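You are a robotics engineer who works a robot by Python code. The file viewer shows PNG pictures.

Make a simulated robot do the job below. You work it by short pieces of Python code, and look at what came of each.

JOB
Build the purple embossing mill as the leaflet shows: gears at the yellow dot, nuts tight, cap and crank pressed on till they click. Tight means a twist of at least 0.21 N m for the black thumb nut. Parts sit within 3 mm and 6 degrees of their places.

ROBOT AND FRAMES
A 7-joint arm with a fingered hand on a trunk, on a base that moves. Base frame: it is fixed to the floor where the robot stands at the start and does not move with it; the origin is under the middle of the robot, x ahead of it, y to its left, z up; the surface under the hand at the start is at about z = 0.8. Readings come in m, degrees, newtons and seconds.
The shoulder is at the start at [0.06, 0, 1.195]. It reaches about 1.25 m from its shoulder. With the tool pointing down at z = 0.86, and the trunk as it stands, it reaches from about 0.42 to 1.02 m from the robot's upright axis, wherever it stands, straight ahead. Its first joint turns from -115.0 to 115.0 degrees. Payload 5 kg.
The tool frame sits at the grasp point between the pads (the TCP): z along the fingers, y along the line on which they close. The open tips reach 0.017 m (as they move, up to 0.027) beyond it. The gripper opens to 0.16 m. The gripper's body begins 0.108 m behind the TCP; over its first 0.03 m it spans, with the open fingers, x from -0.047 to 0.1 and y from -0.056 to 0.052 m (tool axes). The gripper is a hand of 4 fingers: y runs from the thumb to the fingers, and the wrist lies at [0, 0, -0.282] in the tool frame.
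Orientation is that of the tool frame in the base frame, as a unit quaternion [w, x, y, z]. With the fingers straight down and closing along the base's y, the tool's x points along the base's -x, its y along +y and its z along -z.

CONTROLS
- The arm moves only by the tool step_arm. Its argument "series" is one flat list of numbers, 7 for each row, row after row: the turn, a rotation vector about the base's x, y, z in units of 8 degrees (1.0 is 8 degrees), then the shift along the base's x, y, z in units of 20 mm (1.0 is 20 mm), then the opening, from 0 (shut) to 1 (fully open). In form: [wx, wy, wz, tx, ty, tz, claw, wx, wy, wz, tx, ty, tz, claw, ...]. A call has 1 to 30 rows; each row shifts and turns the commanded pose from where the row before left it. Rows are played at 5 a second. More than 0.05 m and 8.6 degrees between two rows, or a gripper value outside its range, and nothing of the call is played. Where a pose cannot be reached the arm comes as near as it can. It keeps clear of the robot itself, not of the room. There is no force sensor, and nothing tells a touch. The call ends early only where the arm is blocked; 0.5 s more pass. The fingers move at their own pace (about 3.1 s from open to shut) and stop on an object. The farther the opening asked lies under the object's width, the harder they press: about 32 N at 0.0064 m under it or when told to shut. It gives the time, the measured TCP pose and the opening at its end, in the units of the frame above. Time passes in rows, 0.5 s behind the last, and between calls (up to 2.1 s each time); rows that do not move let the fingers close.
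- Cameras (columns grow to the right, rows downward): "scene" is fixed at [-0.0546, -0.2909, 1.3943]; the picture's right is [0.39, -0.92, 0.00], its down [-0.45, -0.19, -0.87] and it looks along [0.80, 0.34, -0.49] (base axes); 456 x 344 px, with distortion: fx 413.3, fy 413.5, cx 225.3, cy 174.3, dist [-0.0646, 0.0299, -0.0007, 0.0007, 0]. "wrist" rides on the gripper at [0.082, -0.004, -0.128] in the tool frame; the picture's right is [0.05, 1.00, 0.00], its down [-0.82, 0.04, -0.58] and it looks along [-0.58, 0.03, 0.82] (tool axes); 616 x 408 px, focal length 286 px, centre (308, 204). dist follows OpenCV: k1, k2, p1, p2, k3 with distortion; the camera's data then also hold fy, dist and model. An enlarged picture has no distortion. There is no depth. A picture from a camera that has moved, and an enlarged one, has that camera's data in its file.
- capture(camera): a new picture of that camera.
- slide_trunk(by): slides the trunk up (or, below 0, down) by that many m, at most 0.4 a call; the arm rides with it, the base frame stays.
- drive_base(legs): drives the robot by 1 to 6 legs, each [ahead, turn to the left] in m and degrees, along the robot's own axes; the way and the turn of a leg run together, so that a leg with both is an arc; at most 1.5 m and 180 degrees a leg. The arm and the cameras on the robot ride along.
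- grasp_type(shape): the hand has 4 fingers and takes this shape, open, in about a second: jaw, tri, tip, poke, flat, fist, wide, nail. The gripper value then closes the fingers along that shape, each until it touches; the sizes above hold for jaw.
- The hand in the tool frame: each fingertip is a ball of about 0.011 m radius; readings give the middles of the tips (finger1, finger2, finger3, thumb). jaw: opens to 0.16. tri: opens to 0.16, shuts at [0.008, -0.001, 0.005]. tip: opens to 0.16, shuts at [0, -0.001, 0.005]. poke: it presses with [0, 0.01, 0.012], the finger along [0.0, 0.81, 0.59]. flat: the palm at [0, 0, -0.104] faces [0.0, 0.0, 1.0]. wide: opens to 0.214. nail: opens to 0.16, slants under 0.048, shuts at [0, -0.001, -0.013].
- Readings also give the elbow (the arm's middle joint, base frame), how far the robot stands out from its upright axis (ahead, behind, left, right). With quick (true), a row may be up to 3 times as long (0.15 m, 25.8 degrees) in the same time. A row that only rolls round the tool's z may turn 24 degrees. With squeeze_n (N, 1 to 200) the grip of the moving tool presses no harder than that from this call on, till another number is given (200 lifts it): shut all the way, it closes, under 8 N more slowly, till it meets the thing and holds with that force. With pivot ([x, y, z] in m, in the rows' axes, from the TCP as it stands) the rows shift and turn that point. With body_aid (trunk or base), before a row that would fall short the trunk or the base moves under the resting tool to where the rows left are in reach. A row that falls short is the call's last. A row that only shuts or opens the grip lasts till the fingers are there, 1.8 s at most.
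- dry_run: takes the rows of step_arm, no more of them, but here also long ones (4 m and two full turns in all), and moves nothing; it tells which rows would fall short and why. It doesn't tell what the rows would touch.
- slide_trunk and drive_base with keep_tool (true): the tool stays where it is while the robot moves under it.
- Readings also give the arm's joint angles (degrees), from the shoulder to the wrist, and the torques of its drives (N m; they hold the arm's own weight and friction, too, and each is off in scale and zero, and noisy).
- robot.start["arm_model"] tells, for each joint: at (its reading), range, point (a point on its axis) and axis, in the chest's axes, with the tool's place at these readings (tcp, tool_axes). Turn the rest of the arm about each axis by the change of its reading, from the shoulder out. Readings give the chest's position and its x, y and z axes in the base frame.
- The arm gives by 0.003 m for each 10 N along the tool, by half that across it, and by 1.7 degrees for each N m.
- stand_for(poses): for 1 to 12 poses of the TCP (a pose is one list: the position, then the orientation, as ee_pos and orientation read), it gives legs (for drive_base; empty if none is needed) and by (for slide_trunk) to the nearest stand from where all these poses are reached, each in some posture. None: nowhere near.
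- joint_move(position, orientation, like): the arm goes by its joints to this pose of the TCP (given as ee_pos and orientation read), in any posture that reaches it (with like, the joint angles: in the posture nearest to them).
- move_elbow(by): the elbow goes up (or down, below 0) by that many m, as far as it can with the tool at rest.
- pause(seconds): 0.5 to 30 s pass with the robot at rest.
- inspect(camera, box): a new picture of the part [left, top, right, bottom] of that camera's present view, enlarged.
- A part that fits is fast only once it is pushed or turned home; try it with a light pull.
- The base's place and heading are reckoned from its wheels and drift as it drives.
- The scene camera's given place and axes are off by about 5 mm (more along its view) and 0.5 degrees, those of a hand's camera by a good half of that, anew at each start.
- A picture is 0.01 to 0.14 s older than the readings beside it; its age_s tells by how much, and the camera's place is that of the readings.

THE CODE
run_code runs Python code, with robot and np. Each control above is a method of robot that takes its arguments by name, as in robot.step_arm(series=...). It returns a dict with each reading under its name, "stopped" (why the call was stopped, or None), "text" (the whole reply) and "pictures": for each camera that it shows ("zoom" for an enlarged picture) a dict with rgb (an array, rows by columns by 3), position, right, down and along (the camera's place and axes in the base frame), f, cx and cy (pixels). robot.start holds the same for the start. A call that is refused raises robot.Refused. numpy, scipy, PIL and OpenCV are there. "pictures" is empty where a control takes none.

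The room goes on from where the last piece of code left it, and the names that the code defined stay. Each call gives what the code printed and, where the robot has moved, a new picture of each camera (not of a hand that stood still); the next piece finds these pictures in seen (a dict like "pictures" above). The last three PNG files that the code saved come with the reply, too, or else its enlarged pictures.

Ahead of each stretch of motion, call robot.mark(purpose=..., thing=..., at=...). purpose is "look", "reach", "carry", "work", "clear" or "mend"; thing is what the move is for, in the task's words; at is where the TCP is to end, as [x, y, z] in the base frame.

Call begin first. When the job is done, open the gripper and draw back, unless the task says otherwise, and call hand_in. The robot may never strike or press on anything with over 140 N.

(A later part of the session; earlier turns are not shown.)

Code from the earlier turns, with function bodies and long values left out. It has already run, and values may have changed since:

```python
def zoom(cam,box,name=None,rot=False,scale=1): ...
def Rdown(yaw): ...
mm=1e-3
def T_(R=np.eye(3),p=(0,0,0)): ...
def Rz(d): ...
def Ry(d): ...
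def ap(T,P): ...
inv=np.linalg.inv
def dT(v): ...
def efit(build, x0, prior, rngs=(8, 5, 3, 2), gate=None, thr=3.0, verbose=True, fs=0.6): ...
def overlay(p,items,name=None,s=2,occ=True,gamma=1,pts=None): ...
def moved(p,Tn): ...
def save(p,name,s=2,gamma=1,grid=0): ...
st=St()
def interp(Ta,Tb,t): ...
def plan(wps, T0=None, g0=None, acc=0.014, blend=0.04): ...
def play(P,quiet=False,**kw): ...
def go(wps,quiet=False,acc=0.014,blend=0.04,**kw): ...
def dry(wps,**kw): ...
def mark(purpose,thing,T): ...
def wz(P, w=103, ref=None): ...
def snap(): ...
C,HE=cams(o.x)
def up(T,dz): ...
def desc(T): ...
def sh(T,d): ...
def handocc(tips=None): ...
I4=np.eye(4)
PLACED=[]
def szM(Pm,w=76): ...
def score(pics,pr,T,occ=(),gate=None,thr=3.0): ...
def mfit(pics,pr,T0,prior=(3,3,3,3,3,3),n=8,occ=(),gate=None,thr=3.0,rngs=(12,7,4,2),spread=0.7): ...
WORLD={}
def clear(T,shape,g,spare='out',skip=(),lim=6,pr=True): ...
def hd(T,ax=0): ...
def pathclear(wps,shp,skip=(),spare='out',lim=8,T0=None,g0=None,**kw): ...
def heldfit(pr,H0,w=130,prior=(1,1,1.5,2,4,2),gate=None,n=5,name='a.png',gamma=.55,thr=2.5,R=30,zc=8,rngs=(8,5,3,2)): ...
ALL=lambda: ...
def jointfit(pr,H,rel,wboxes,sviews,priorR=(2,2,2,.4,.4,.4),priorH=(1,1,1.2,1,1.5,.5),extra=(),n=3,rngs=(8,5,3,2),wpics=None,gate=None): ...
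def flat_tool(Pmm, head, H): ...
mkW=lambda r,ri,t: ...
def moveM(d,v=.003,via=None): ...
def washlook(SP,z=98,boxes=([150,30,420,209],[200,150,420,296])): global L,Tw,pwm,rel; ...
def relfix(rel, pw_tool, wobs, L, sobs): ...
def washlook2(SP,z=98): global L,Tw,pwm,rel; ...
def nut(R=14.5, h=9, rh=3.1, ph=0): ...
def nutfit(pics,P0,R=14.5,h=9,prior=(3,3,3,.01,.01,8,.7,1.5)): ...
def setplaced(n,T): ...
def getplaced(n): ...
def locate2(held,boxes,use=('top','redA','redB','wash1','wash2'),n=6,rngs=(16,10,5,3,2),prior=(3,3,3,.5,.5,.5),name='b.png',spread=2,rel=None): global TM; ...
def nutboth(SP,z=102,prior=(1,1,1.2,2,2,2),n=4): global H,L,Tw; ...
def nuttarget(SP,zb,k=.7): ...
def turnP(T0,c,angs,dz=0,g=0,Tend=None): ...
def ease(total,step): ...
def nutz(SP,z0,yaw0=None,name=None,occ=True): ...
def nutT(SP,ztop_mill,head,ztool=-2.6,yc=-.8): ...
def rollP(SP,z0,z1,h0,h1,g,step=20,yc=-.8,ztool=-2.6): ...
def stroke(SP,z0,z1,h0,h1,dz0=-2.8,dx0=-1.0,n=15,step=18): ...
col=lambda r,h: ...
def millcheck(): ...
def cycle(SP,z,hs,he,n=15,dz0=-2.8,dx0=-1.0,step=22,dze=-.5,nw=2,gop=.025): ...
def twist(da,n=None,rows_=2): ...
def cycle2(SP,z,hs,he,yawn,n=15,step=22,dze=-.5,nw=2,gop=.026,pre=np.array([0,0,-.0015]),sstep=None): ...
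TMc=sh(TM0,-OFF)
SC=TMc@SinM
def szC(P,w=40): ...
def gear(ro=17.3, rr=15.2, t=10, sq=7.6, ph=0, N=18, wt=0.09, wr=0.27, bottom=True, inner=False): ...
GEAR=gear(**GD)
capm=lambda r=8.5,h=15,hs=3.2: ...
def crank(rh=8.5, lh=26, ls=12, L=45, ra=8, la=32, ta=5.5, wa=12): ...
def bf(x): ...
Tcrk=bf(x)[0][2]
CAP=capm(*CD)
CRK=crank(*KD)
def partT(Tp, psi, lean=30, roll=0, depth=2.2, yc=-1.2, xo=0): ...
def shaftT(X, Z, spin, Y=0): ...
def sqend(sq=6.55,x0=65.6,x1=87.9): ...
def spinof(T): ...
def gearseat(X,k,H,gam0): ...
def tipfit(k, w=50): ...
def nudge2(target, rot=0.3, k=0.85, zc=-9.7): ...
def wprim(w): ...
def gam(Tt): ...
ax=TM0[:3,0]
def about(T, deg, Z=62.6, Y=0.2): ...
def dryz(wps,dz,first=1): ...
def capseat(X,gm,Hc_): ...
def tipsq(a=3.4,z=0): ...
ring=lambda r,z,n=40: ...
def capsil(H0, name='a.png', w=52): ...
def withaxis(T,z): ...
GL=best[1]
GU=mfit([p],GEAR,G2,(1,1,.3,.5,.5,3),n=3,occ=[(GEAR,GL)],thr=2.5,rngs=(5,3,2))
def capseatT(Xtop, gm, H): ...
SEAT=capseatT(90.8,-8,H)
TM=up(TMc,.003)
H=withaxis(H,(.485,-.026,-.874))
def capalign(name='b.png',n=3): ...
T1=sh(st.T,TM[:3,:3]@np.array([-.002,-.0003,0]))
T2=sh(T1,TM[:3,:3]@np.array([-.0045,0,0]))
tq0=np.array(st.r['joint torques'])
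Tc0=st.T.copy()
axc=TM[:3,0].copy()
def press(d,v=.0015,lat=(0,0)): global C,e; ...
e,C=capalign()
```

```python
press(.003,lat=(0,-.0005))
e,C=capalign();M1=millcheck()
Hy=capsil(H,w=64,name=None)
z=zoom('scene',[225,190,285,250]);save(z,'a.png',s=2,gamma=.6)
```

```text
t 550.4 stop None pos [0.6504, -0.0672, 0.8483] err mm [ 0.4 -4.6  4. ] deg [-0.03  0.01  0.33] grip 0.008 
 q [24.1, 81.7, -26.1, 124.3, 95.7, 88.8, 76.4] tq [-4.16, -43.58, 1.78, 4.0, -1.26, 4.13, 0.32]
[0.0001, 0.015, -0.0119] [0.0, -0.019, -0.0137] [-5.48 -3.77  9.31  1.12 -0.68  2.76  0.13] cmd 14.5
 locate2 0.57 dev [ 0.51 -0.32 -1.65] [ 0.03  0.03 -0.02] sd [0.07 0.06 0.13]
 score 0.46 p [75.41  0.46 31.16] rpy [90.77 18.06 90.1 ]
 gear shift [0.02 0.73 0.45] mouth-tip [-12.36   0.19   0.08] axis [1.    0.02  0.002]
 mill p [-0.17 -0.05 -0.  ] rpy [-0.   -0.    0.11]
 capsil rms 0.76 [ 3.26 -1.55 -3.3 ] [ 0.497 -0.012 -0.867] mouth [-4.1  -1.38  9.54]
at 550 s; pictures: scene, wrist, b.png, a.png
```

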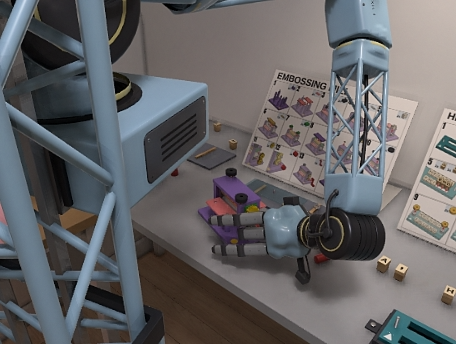

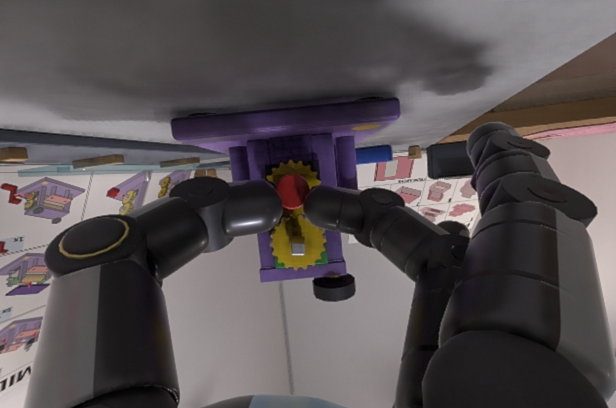

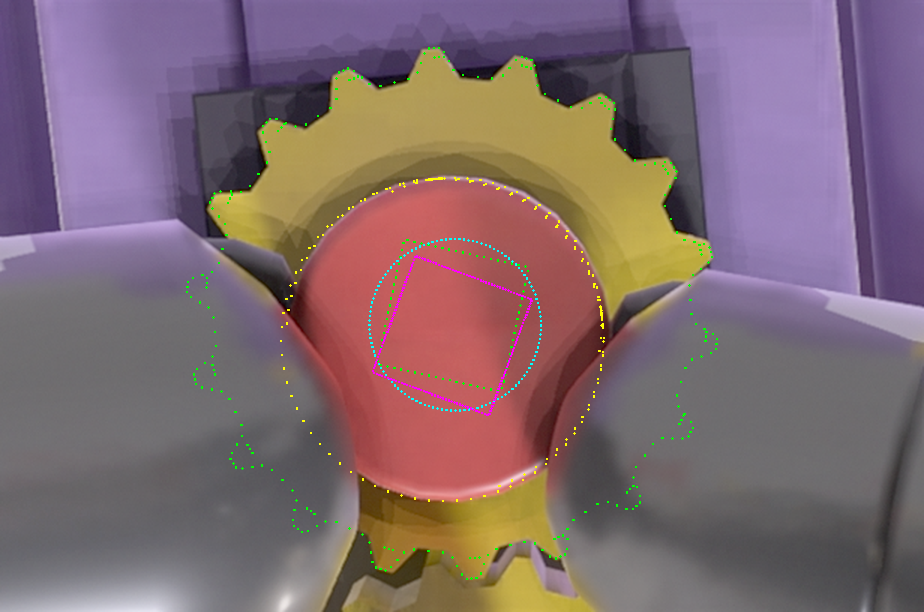

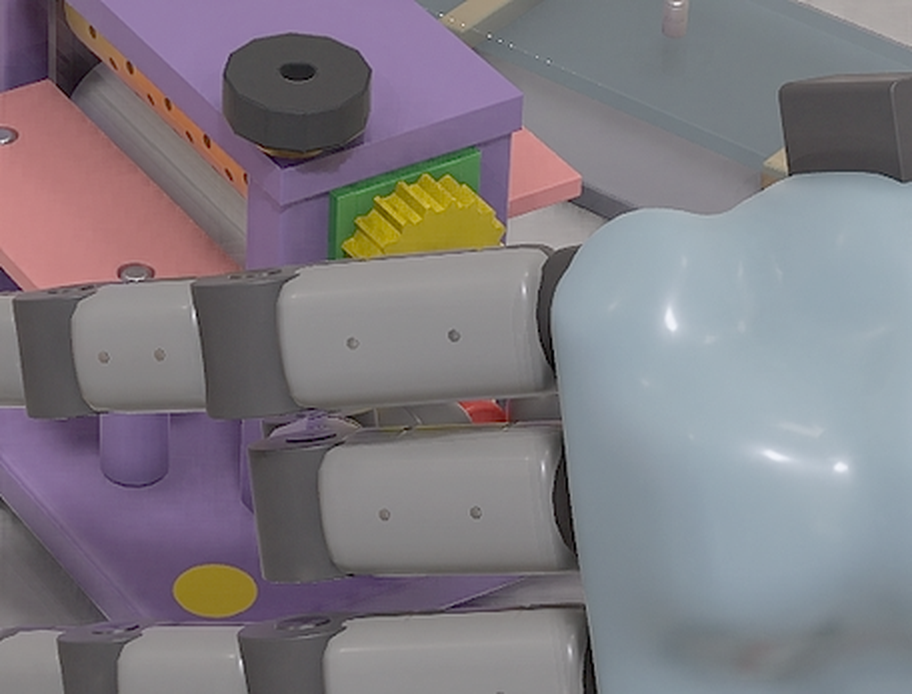

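```python
def capdepth():
    # cap top's X in the mill frame from the hand camera
    Hy=capsil(H,w=64,name=None);print(' cap top X %.2f'%((st.rel@Hy)[0,3]*1000),'hand X %.2f'%(st.rel[0,3]*1000));return Hy
capdepth()
go([(sh(st.T,axc*.0095+np.array([0,0,.0005])),0,.003)],squeeze_n=8)
print(st.r['fingertips'][1],st.r['fingertips'][3],(np.array(st.r['joint torques'])-tq0).round(2),'cmd',round(-(st.T[:3,3]-Tc0[:3,3])@axc*1000,1))
e,C=capalign();Hy=capdepth()
```

```text
capsil rms 0.78 [ 3.24 -1.55 -3.26] [ 0.498 -0.012 -0.867] mouth [-4.12 -1.38  9.57]
 cap top X 91.92 hand X 87.47
t 551.5 stop None pos [0.6481, -0.0666, 0.8472] err mm [4.  3.5 2.3] deg [0.13 0.   0.56] grip 0.0079 
 q [24.5, 81.9, -26.1, 124.1, 95.3, 88.9, 76.2] tq [2.01, -38.71, -7.46, 3.27, -0.78, 0.96, 0.26]
[0.0001, 0.0137, -0.0118] [0.0005, -0.0196, -0.014] [ 0.69  1.1   0.07  0.39 -0.2  -0.41  0.07] cmd 5.0
 locate2 0.53 dev [-2.96  0.42  6.21] [-0.26 -0.24 -0.1 ] sd [0.09 0.07 0.19]
 score 0.35 p [75.41  0.2  31.11] rpy [90.77 17.33 90.09]
 gear shift [0.02 0.48 0.41] mouth-tip [-9.74 -0.03  0.29] axis [ 1.     0.024 -0.003]
 capsil rms 0.62 [ 3.18 -1.67 -3.04] [ 0.496 -0.01  -0.868] mouth [-4.17 -1.52  9.8 ]
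 cap top X 94.31 hand X 90.10
at 552 s; pictures: scene, wrist, b.png
```

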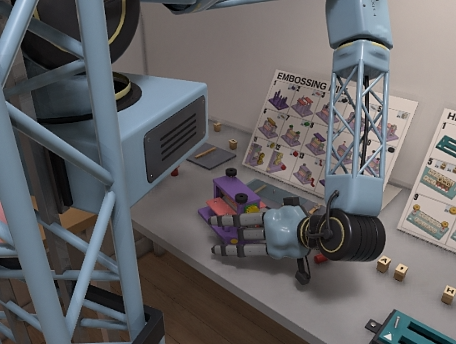

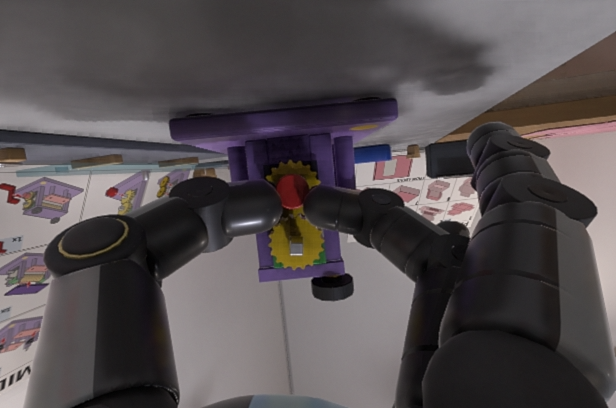

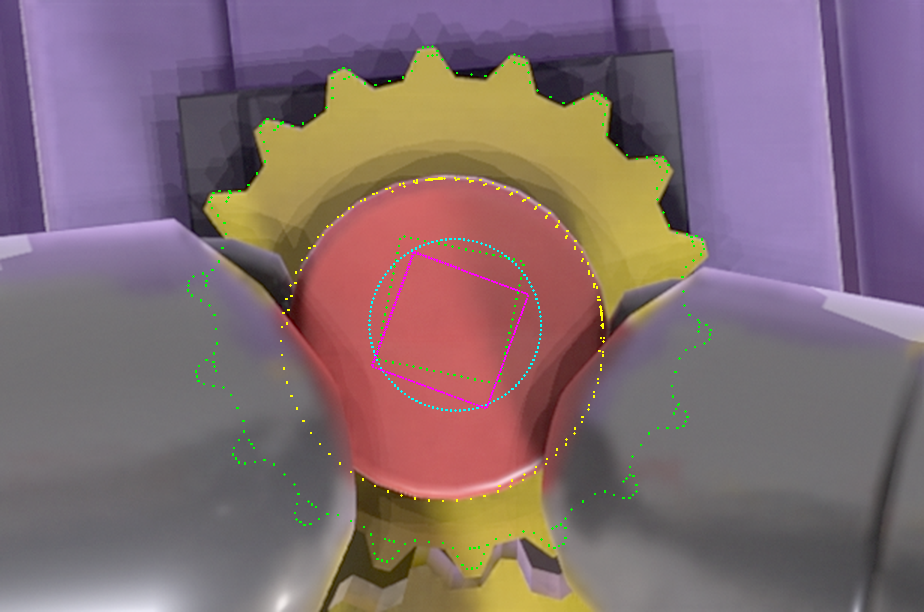

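```python
def geardepth(G0,other):
    rel=st.rel;P=moved(wz(G0[:3,3],100,moved(st.w,rel@HE)),rel@HE);oc=[(CAP,rel@H),(handocc(),rel),(GEAR,other)]
    return mfit([P],GEAR,G0,(1,1,3,.05,.05,2),n=5,occ=oc,thr=2.5,rngs=(8,5,3,2))
geardepth(GL,GU);geardepth(GU,GL)
go([(sh(st.T,axc*.003),0,.0015)])
print(st.r['fingertips'][1],st.r['fingertips'][3],(np.array(st.r['joint torques'])-tq0).round(2),'cmd',round(-(st.T[:3,3]-Tc0[:3,3])@axc*1000,1))
e,C=capalign();Hy=capdepth();geardepth(GL,GU);geardepth(GU,GL)
```

```text
score 0.37 p [75.58  0.25 31.1 ] rpy [90.77 17.33 90.09]
 score 0.41 p [79.38  1.11 61.86] rpy [90.71  6.18 90.09]
t 552.1 stop None pos [0.6463, -0.0693, 0.848] err mm [4.1 3.1 3.1] deg [ 0.25 -0.11  0.47] grip 0.0069 
 q [24.8, 81.9, -26.2, 124.0, 95.0, 88.9, 76.2] tq [2.89, -38.89, -9.38, 2.09, -0.42, 0.51, 0.26]
[0.0, 0.0152, -0.0101] [0.0005, -0.0179, -0.0135] [ 1.57  0.92 -1.85 -0.79  0.16 -0.86  0.07] cmd 2.0
 locate2 0.56 dev [-0.86  0.41  1.74] [0.1  0.04 0.09] sd [0.07 0.07 0.15]
 score 0.37 p [75.39 -0.63 30.97] rpy [90.74 16.56 90.02]
 gear shift [ 0.   -0.36  0.26] mouth-tip [-8.67  0.43  0.39] axis [ 1.     0.021 -0.002]
 capsil rms 6.95 [-1.56 -3.28  1.92] [ 0.354 -0.151 -0.923] mouth [-6.8  -1.04 15.58]
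 cap top X 88.74 hand X 91.17
 score 0.39 p [74.33 -0.64 30.94] rpy [90.74 16.44 90.02]
 score 0.50 p [76.18  0.49 62.42] rpy [90.7   6.83 90.1 ]
at 552 s; pictures: scene, wrist, b.png
```

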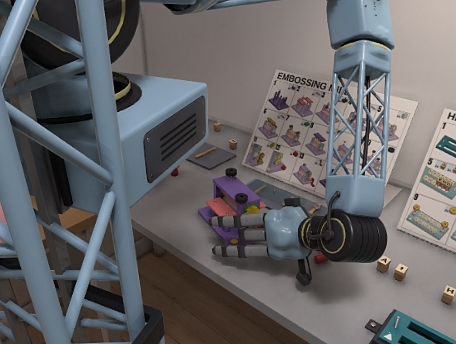

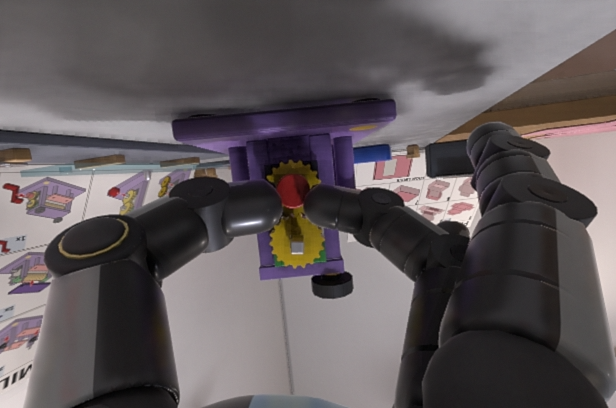

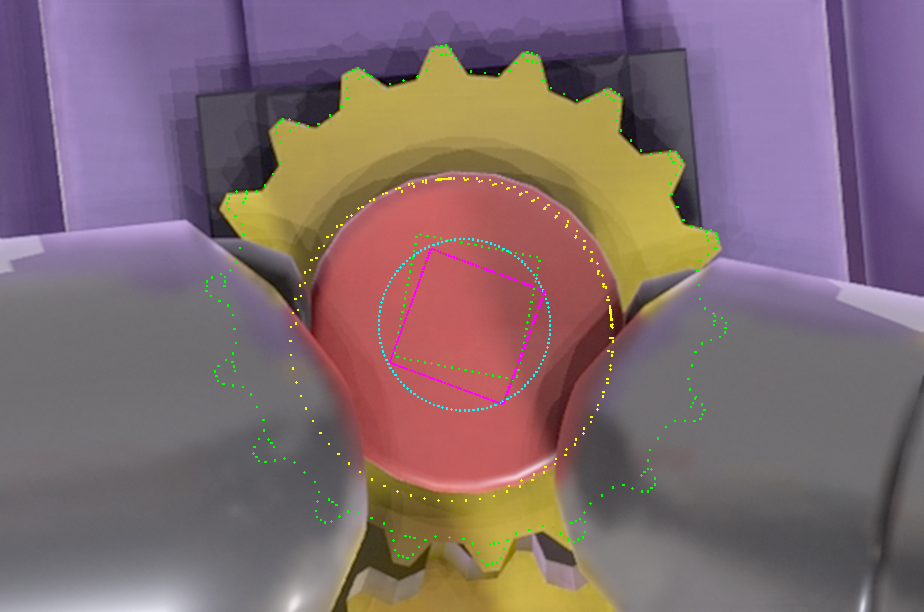

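```python
TMcap=TM.copy();TM=TMc.copy()
CAPT=shaftT(91.5,31.2,0,-.3);PLACED.append(('cap',CAP,CAPT))
WORLD['capin']=('c',TM@shaftT(84,31.2,0,-.3),np.array([.009,.0075]))
print(WORLD['crk1'],WORLD['crk2'],WORLD['crk3'],sep='\n')
def hubT(K,zg=10.5,below=1.0,roll=0):
    # nail pinch across the hub, tool x toward the mouth, fingers on the arm's side
    R=np.array([[0,0,-1.],[1,0,0],[0,-1,0]]).T
    R=Rz(roll)@R
    return K@T_(R,np.array([0,0,zg*mm])+Rz(roll)@np.array([0,-below*mm,0])-R@np.array([0,-1.2,1.7])*mm)
Kw=Tcrk.copy()
Tg=hubT(Kw);print(desc(Tg),hd(Tg),np.linalg.det(Tg[:3,:3]))
clear(Tg,'nail',19,'out',lim=12);clear(Tg,'nail',8,'out',lim=12)
Hk=inv(Tg)@Kw
KSEAT=shaftT(76.3,62.3,-2.6,.3)
Ti=TM@KSEAT@inv(Hk);print(desc(Ti),hd(Ti));clear(Ti,'nail',8,'inn',lim=15);clear(Ti,'nail',22,'out',lim=15)
Trel=sh(st.T,-axc*.002)
Tr=sh(Trel,axc*.035+np.array([0,0,.012]))
Tmid=T_(Rdown(-175)@Ry(-30),np.array([.65,-.16,.905]))
wps=[(sh(Trel,axc*.010),.022,.008),(Tr,.022,.02),(Tmid,.02,.035),(up(Tg,.055),.019,.025),(up(Tg,.028),.019,.012)]
pathclear(wps,'nail',skip=('capin','greyinshaft'),lim=15,T0=Trel,g0=.022);r=dry(wps)
r=dry(wps+[(Tg,.019,.04),(up(Tg,.09),0,.04),(sh(Ti,ax*.04),0,.04),(Ti,0,.04)])
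```

```text
('c', array([[-0.6735, -0.0083, -0.7392,  0.7081],
       [-0.7391, -0.0063,  0.6735, -0.2152],
       [-0.0102,  0.9999, -0.0018,  0.8064],
       [ 0.    ,  0.    ,  0.    ,  1.    ]]), array([0.009, 0.013]))
('c', array([[-0.6735, -0.0083, -0.7392,  0.663 ],
       [-0.7391, -0.0063,  0.6735, -0.235 ],
       [-0.0102,  0.9999, -0.0018,  0.8059],
       [ 0.    ,  0.    ,  0.    ,  1.    ]]), array([0.009, 0.018]))
('b', array([[-0.6735, -0.0083, -0.7392,  0.6781],
       [-0.7391, -0.0063,  0.6735, -0.2183],
       [-0.0102,  0.9999, -0.0018,  0.8062],
       [ 0.    ,  0.    ,  0.    ,  1.    ]]), array([0.0225, 0.006 , 0.003 ]))
p [ 699.48 -209.    807.11] rpy [-179.41   -0.11  -42.34] -42.3403030893875 1.0000000000000004
   [(0.8, 'crk3', 'finger'), (3.5, 'crk1', 'thumb'), (5.3, 'crk2', 'finger'), (10.6, 'table', 'thumb')]
   [(-0.9, 'crk1', 'thumb'), (0.8, 'crk3', 'finger'), (6.2, 'crk2', 'finger'), (10.6, 'table', 'thumb')]
p [648.42 -70.38 872.82] rpy [-177.4     0.     52.43] 52.434868492967546
   [(0.9, 'gearU', 'thumb'), (2.6, 'yelinshaft', 'finger'), (11.0, 'nutN', 'thumb'), (12.0, 'topin', 'thumb'), (13.0, 'col1-1', 'thumb'), (14.2, 'washn', 'thumb'), (15.0, 'col11', 'finger')]
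   [(4.1, 'gearU', 'thumb'), (8.4, 'yelinshaft', 'finger'), (12.1, 'topin', 'thumb'), (12.3, 'nutN', 'thumb'), (13.0, 'col1-1', 'thumb'), (15.0, 'col11', 'finger'), (15.0, 'washn', 'thumb')]
path clearance []
26 rows: every row is in reach
fingertips at the last pose, as now bent (base frame): [[0.662, -0.297, 0.832], [0.693, -0.218, 0.847], [0.617, -0.256, 0.832], [0.715, -0.194, 0.851]]
43 rows: every row is in reach
fingertips at the last pose, as now bent (base frame): [[0.744, -0.101, 0.866], [0.664, -0.078, 0.884], [0.708, -0.149, 0.866], [0.638, -0.058, 0.889]]
at 552 s; pictures: scene, wrist
```

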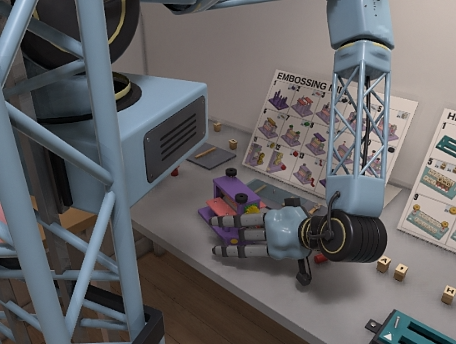

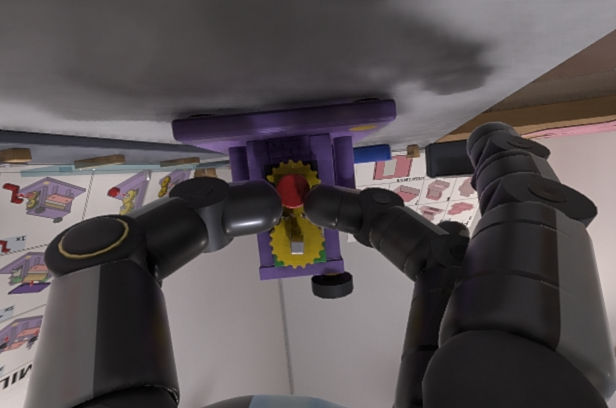

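```python
Trel=sh(st.T,-axc*.004)
wps[0]=(sh(Trel,axc*.012),.022,.008)
mark('clear','red cap',Tr)
P=[(interp(st.T,Trel,.5),0),(Trel,0),(Trel,.022),(Trel,.022),(Trel,.022)]+plan(wps,T0=Trel,g0=.022)
k=next(i for i,(T,g) in enumerate(P) if (T[:3,3]-Trel[:3,3])@axc>.03)
play(P[:k+1],quiet=True) if False else None
mark('reach','red crank',Tg)
play(P)
z=szM((80,0,50),56);overlay(z,[(GEAR,GL),(GEAR,GU),(CAP,CAPT)],'a.png',s=2.2,gamma=.7)
save(z,'b.png',s=2.2,gamma=.7)
```

```text
t 560.4 stop None pos [0.703, -0.2067, 0.8372] err mm [3.5 2.3 2.1] deg [-0.    0.46  0.04] grip 0.0203 
 q [-10.9, 74.6, -45.9, 123.4, 101.9, 45.4, 20.6] tq [1.24, -38.25, -12.43, 0.7, 0.06, -0.52, 0.1]
at 560 s; pictures: scene, wrist, a.png, b.png
```

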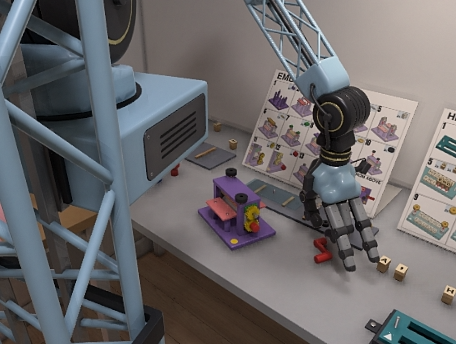

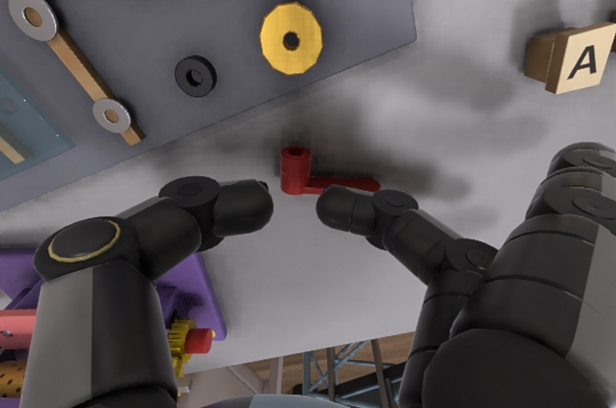

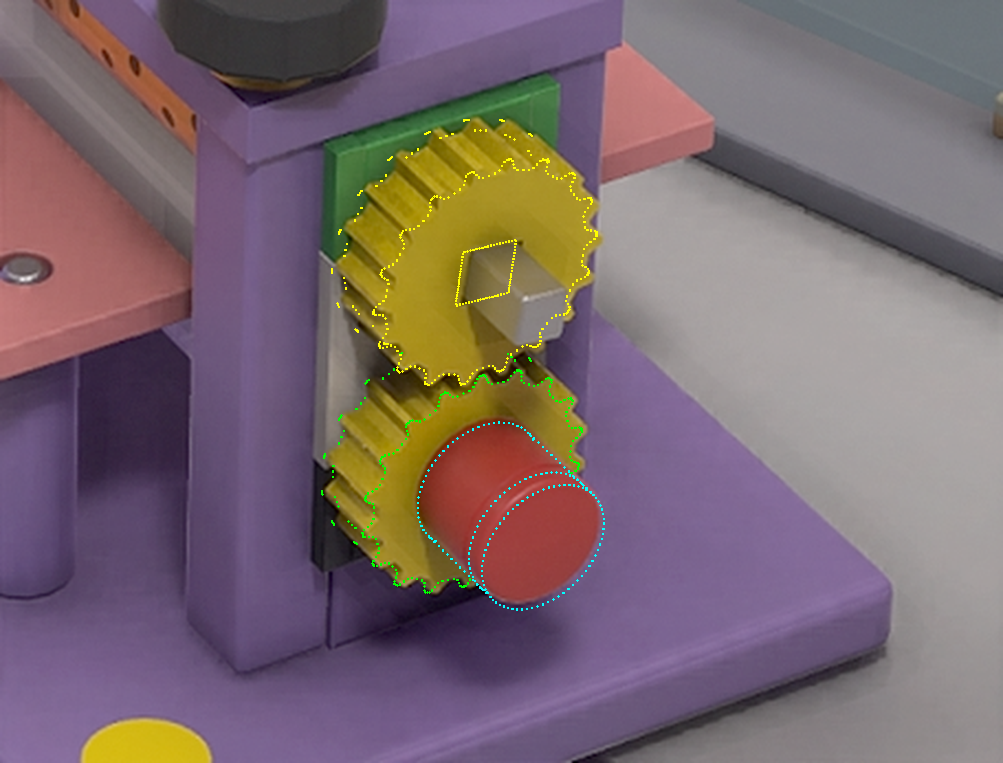

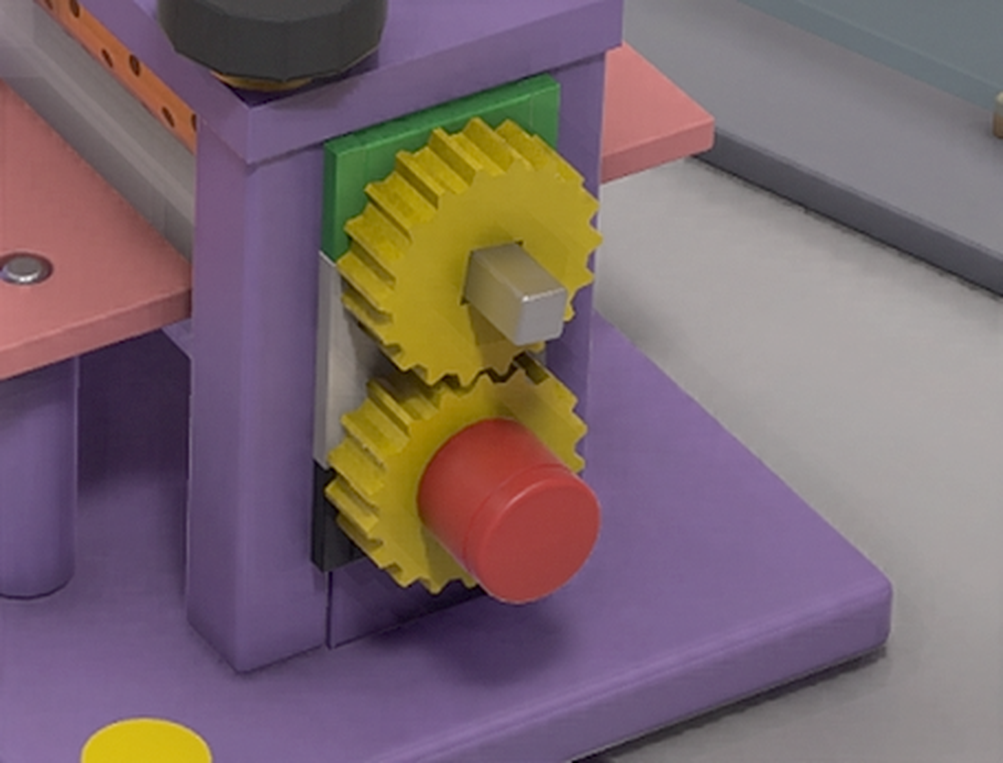

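```python
z=zoom('wrist',[150,305,240,365]);save(z,'b.png',s=1.5,gamma=.6)
z=zoom('wrist',[262,135,342,200]);save(z,'c.png',s=1.6,gamma=.45)
K0=inv(st.T)@Kw
Hq=heldfit(CRK,K0,w=170,zc=12,R=30,prior=(2,2,2,1,2,1),gamma=.6)
print(desc(st.T@Hq),desc(Kw))
```

```text
score 0.51 p [ 9.35 -0.88 30.65] rpy [-89.89   0.86  89.7 ]
p [ 707.24 -214.45  804.49] rpy [  90.22   -0.27 -132.04] p [ 708.06 -215.18  806.44] rpy [  90.11    0.59 -132.34]
at 560 s; pictures: b.png, c.png, a.png
```

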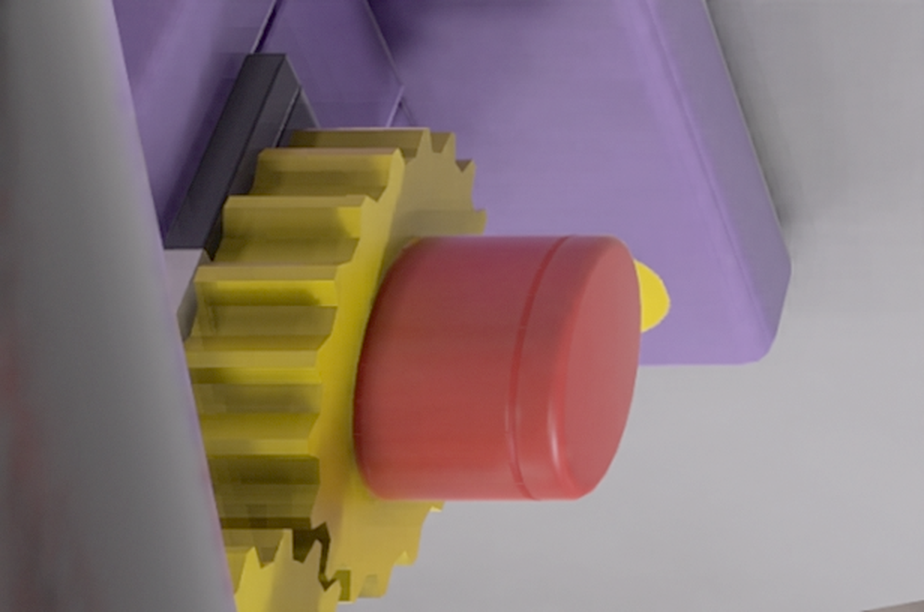

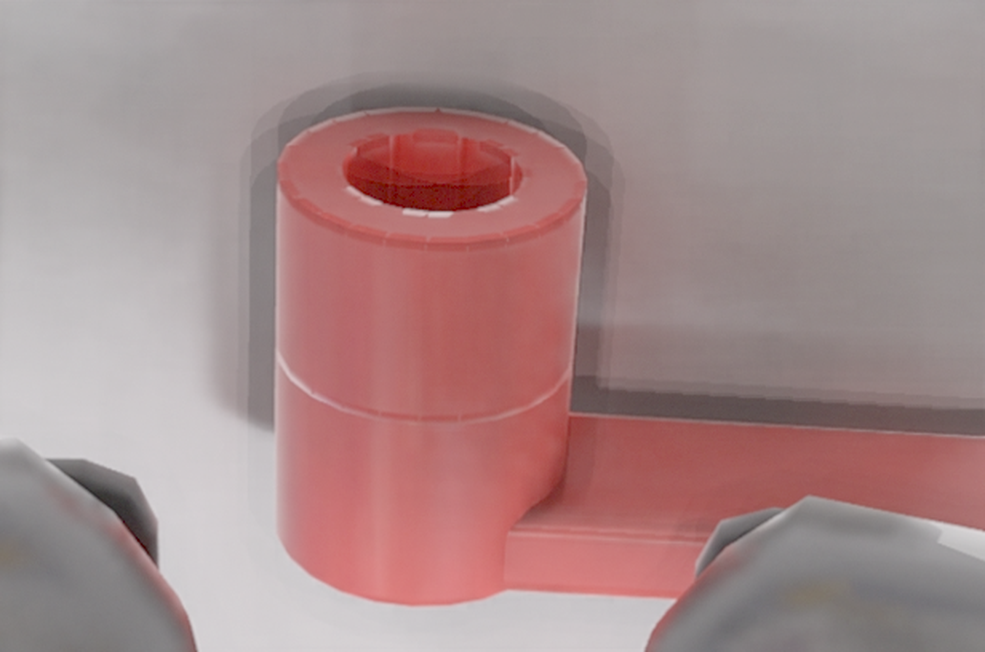

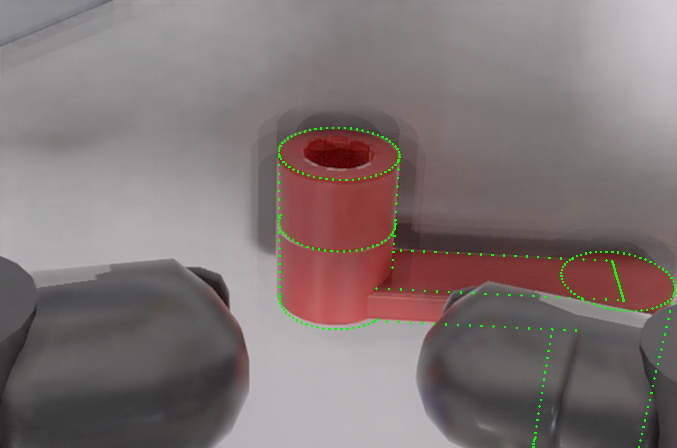

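```python
Kw=st.T@Hq
Tg=hubT(Kw,zg=10.5,below=0.8);print(desc(Tg))
mark('reach','red crank',Tg)
go([(up(Tg,.008),.019,.007),(Tg,.019,.004)],blend=.002)
K0=inv(Tg)@Kw
Hq=heldfit(CRK,K0,w=150,zc=12,R=25,prior=(1.5,1.5,1.5,1,2,1),gamma=.6)
print(desc(K0));print(st.r['fingertips'])
z=szC(ap(Kw,[0.01,0,.02]),w=60);save(z,'b.png',s=2,gamma=.7)
```

```text
p [ 698.64 -208.3   805.35] rpy [179.73  -0.22 -42.04]
t 561.9 stop None pos [0.7018, -0.2062, 0.8062] err mm [3.2 2.1 0.8] deg [-0.09  0.76 -0.05] grip 0.0203 
 q [-10.5, 77.4, -44.0, 121.4, 104.1, 43.8, 20.2] tq [0.61, -39.88, -12.25, 0.66, 0.13, -0.61, 0.05]
 score 0.64 p [ 8.6  -1.64 -0.41] rpy [-89.04   0.    90.23]
p [10.5 -1.2  0.9] rpy [-90.   0.  90.]
[[0.0293, 0.1247, -0.0154], [0.0003, 0.0207, -0.0122], [-0.03, 0.1238, -0.0152], [-0.0006, -0.0233, -0.0137]]
at 562 s; pictures: scene, wrist, a.png, b.png
```

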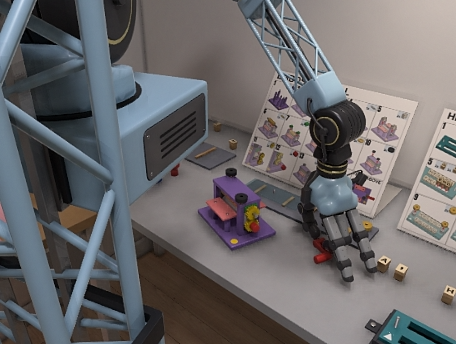

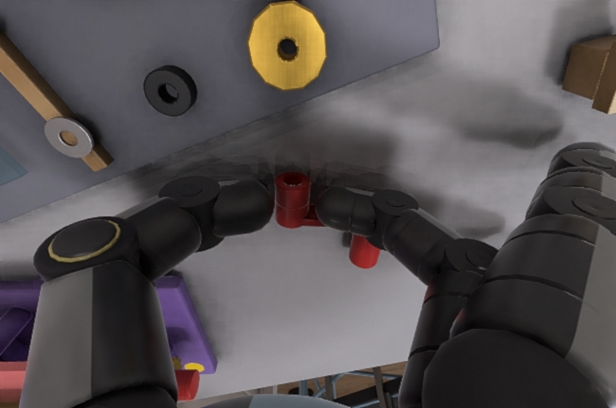

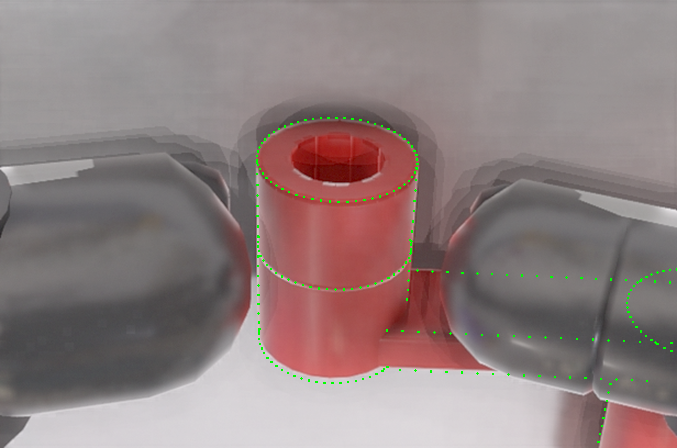

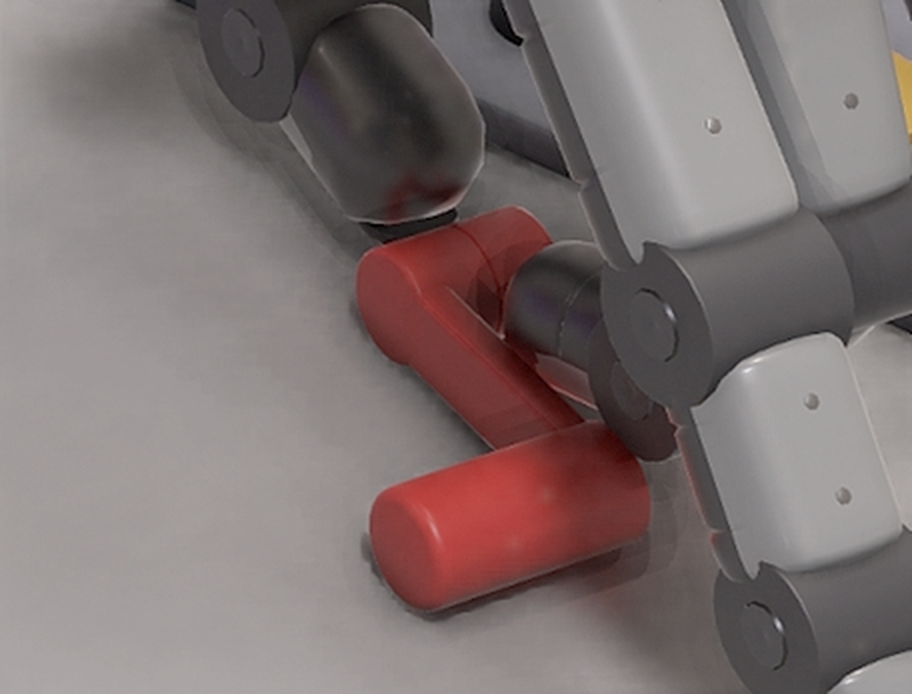

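```python
Tg2=Tg@T_(np.eye(3),np.array([-2.2,-.4,-.7])*mm)
mark('carry','red crank',TMc@KSEAT@inv(Hk))
play([(Tg2,.019),(Tg2,.019),(Tg2,0),(Tg2,0)]+plan([(up(Tg2,.035),0,.010)],T0=Tg2,g0=0,acc=.003),squeeze_n=25)
H=heldfit(CRK,inv(Tg2)@Tg@Hq,w=150,zc=12,R=25,prior=(1.5,1.5,1.5,3,3,3),gamma=.6)
print(st.r['fingertips'])
z=szC(ap(st.T@H,[0.01,0,.02]),w=60);overlay(z,[(CRK,st.T@H)],'b.png',s=2,gamma=.7)
```

```text
t 565.2 stop None pos [0.6995, -0.2041, 0.844] err mm [2.2 2.4 3. ] deg [-0.2   0.8  -0.05] grip 0.0062 
 q [-11.8, 73.6, -46.3, 124.2, 100.7, 44.3, 21.3] tq [0.7, -41.21, -12.7, 0.76, 0.0, -0.57, 0.15]
 score 0.79 p [ 9.17 -1.66 -0.04] rpy [-90.78   3.06  90.12]
[[0.03, 0.0952, 0.004], [-0.0005, 0.0133, -0.0106], [-0.0297, 0.094, 0.0043], [0.0, -0.0194, -0.0131]]
at 565 s; pictures: scene, wrist, a.png, b.png
```

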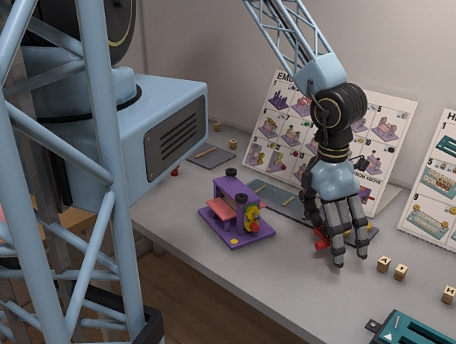

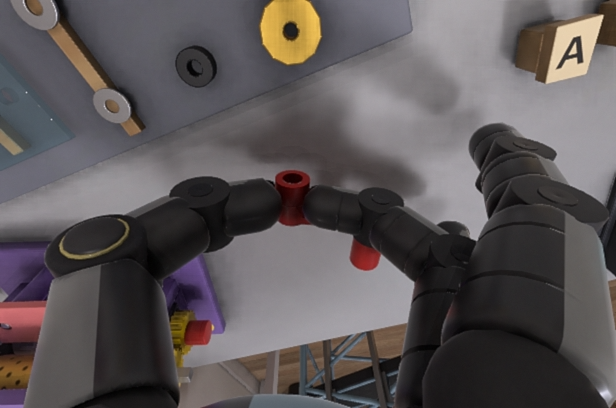

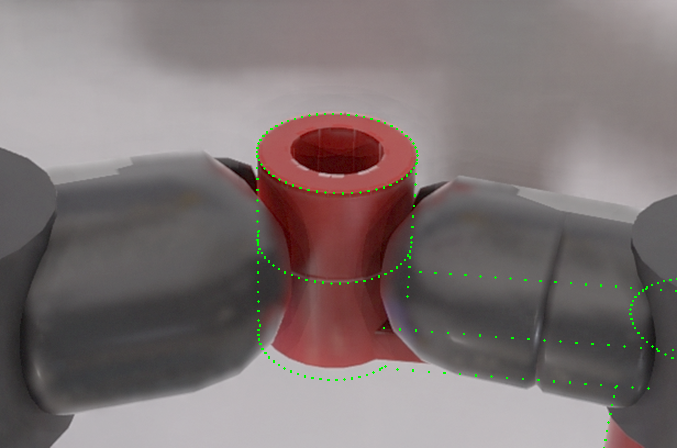

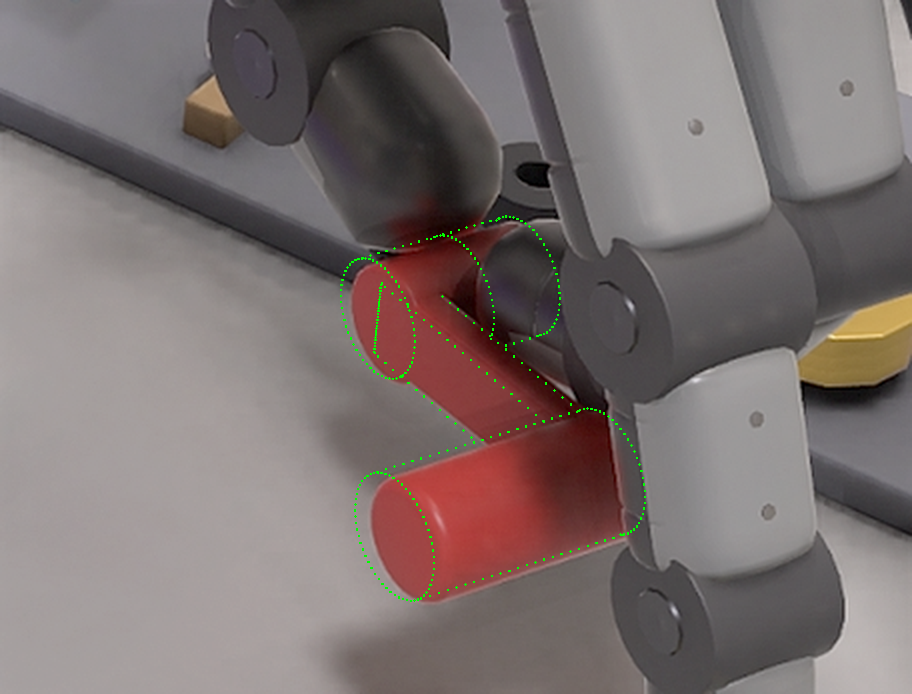

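```python
snap()
pw=moved(wz(ap(H,[.018,0,.025]),190,moved(st.w,HE)),HE)
L=szC(ap(st.T@H,[0.02,0,.025]),w=60);Lt=moved(L,inv(st.T)@SC)
ho=handocc()
def bf(x):
    T=H@dT(x[:6]);return [(pw,CRK,T,[(ho,I4)]),(Lt,CRK,sh(T,x[6:9]*mm),[(ho,I4)])]
best=None
for p0 in (0,-2,2,-4,4):
    x0=np.zeros(9);x0[3]=p0
    x,sd=efit(bf,x0,(2,2,2,4,4,4,2,2,2),rngs=(14,8,5,3,2),thr=2.5,verbose=False)
    s=[score([b[0]],b[1],b[2],b[3],None,2.5) for b in bf(x)];print(p0,np.round(s,2),x.round(2))
    if best is None or sum(s)>best[0]: best=(sum(s),x)
x=best[1];B=bf(x);print(desc(B[0][2]),B[0][2][:3,2].round(3))
overlay(pw,[(CRK,B[0][2])],'a.png',s=1.5,gamma=.6);overlay(Lt,[(CRK,B[1][2])],'b.png',s=2,gamma=.7)
```

```text
0 [0.57 0.45] [-0.11 -1.23  0.65  0.45  1.24  0.31  2.11 -0.02 -0.54]
-2 [0.53 0.47] [-0.04 -0.78  0.39  0.23  1.19  0.24  1.77  0.14 -0.17]
2 [0.58 0.45] [-0.12 -1.3   0.69  0.5   1.24  0.32  2.17 -0.03 -0.62]
-4 [0.39 0.53] [ 0.02 -1.64  0.67 -0.58  1.13 -0.46  2.38 -0.29 -0.44]
4 [0.59 0.45] [-0.12 -1.38  0.73  0.56  1.24  0.37  2.23 -0.04 -0.7 ]
p [ 8.42 -1.71  1.33] rpy [-90.29   3.41  88.88] [-1.     0.019 -0.005]
at 565 s; pictures: a.png, b.png
```

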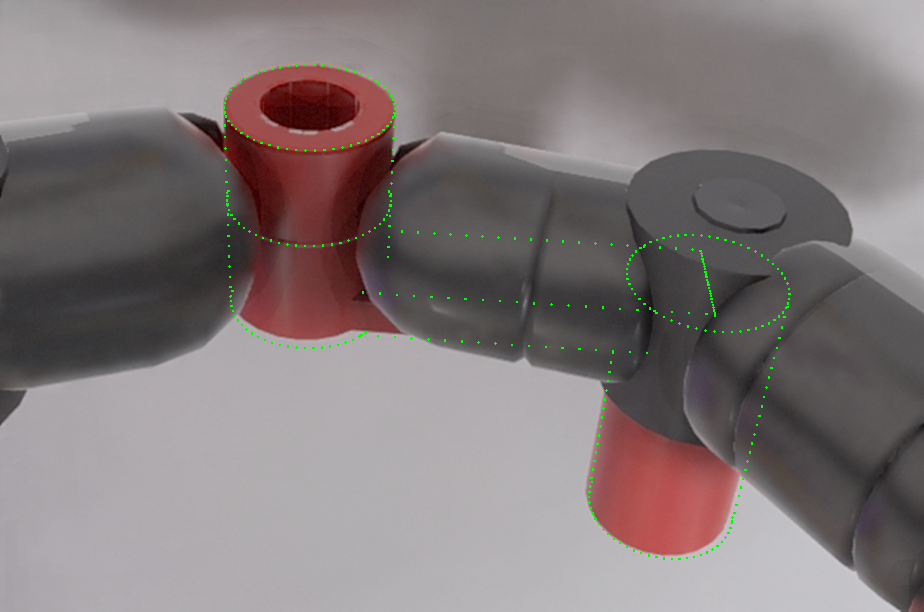

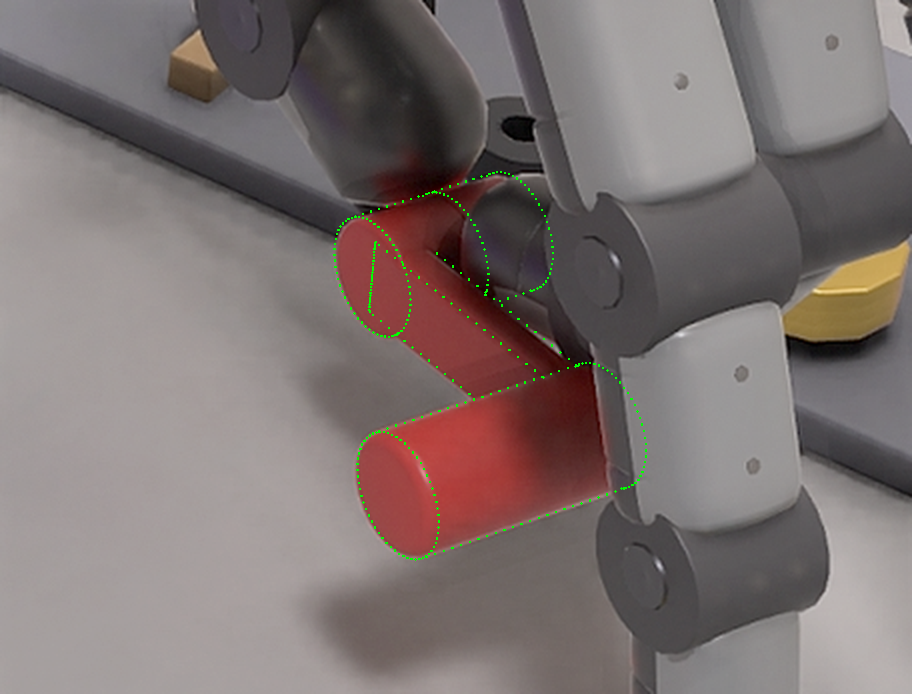

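```python
H=B[0][2].copy();H=H@dT([0,0,0,0,0,0])
Hf=H.copy()
# share of both fits for the mouth, and the droop seen in the hub's shortened outline
H=withaxis(H,(-1,.019,.018));H[:3,3]=np.array([8.8,-1.68,.55])*mm
LT=szM((82,0,62),30)
S=shaftT(87.7,62.3,-2.6,.3)
im=overlay(LT,[(tipsq(3.4),S),(tipsq(3.5,-12.3),S)],'a.png',s=2,gamma=.7,occ=False)
WORLD.pop('crk1');WORLD.pop('crk2');WORLD.pop('crk3')
TM=TMc.copy()
KSEAT=shaftT(76.0,62.3,-2.6,.3)
Tpre=TM@sh(KSEAT,(.026,0,0))@inv(H);print(desc(Tpre))
wps=[(T_(Rdown(-110),np.array([.668,-.185,.885])),0,.03),(sh(Tpre,ax*.022+np.array([0,0,.008])),0,.03),(Tpre,0,.008)]
pathclear(wps,'nail',spare='inn',lim=25);r=dry(wps)
for T,g in plan(wps):
    K=inv(TM)@T@H;print((K[:3,3]*1000).round(0),end=' ')
```

```text
p [634.05 -89.63 872.72] rpy [-174.01    1.14   51.46]
path clearance [(14.1, ('yelinshaft', 'thumb')), (23.4, ('gearU', 'thumb'))]
22 rows: every row is in reach
fingertips at the last pose, as now bent (base frame): [[0.729, -0.122, 0.861], [0.649, -0.096, 0.884], [0.691, -0.169, 0.862], [0.624, -0.076, 0.889]]
[164. 130.  34.] [163. 123.  41.] [163. 115.  52.] [162. 106.  61.] [160.  98.  67.] [158.  91.  71.] [156.  84.  73.] [153.  77.  73.] [150.  70.  73.] [147.  64.  73.] [145.  57.  73.] [142.  50.  72.] [139.  43.  72.] [137.  36.  72.] [134.  30.  71.] [132.  23.  71.] [129.  16.  71.] [127.   9.  71.] [123.   3.  70.] [116.   0.  67.] [108.   0.  65.] [102.   0.  62.]
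at 565 s; pictures: scene, wrist, a.png
```

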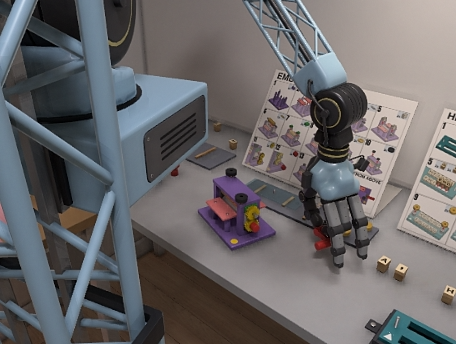

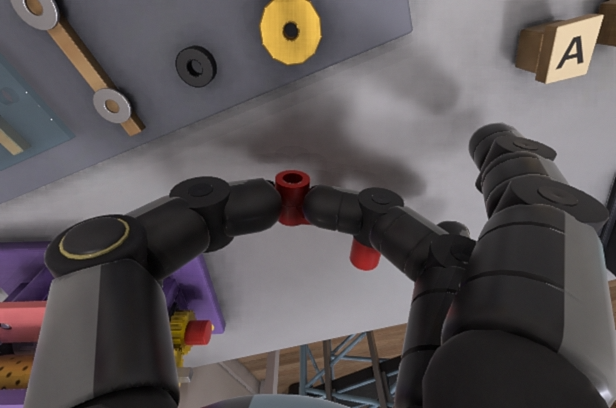

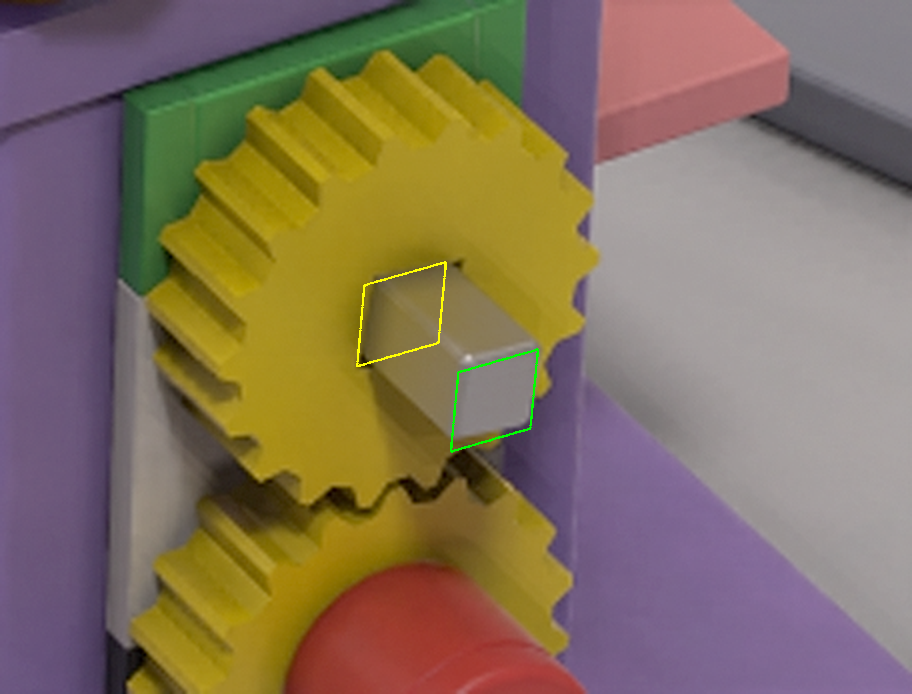

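```python
TIPpx=np.array([498,389])/2.
mark('carry','red crank',TMc@KSEAT@inv(H))
go(wps)
z=zoom('wrist',[235,110,355,220]);save(z,'a.png',s=1.6,gamma=.6)
z=szM((110,15,62),60);overlay(z,[(CRK,inv(TM)@st.T@H)],'b.png',s=2,gamma=.7)
```

```text
t 570.0 stop None pos [0.638, -0.0869, 0.8754] err mm [4.  2.7 2.7] deg [-0.51  0.06  0.01] grip 0.0059 
 q [-28.9, 74.7, -50.5, 136.2, 101.9, 52.7, -66.0] tq [1.41, -35.91, -13.22, 1.86, 0.07, -0.43, 0.08]
at 570 s; pictures: scene, wrist, a.png, b.png
```

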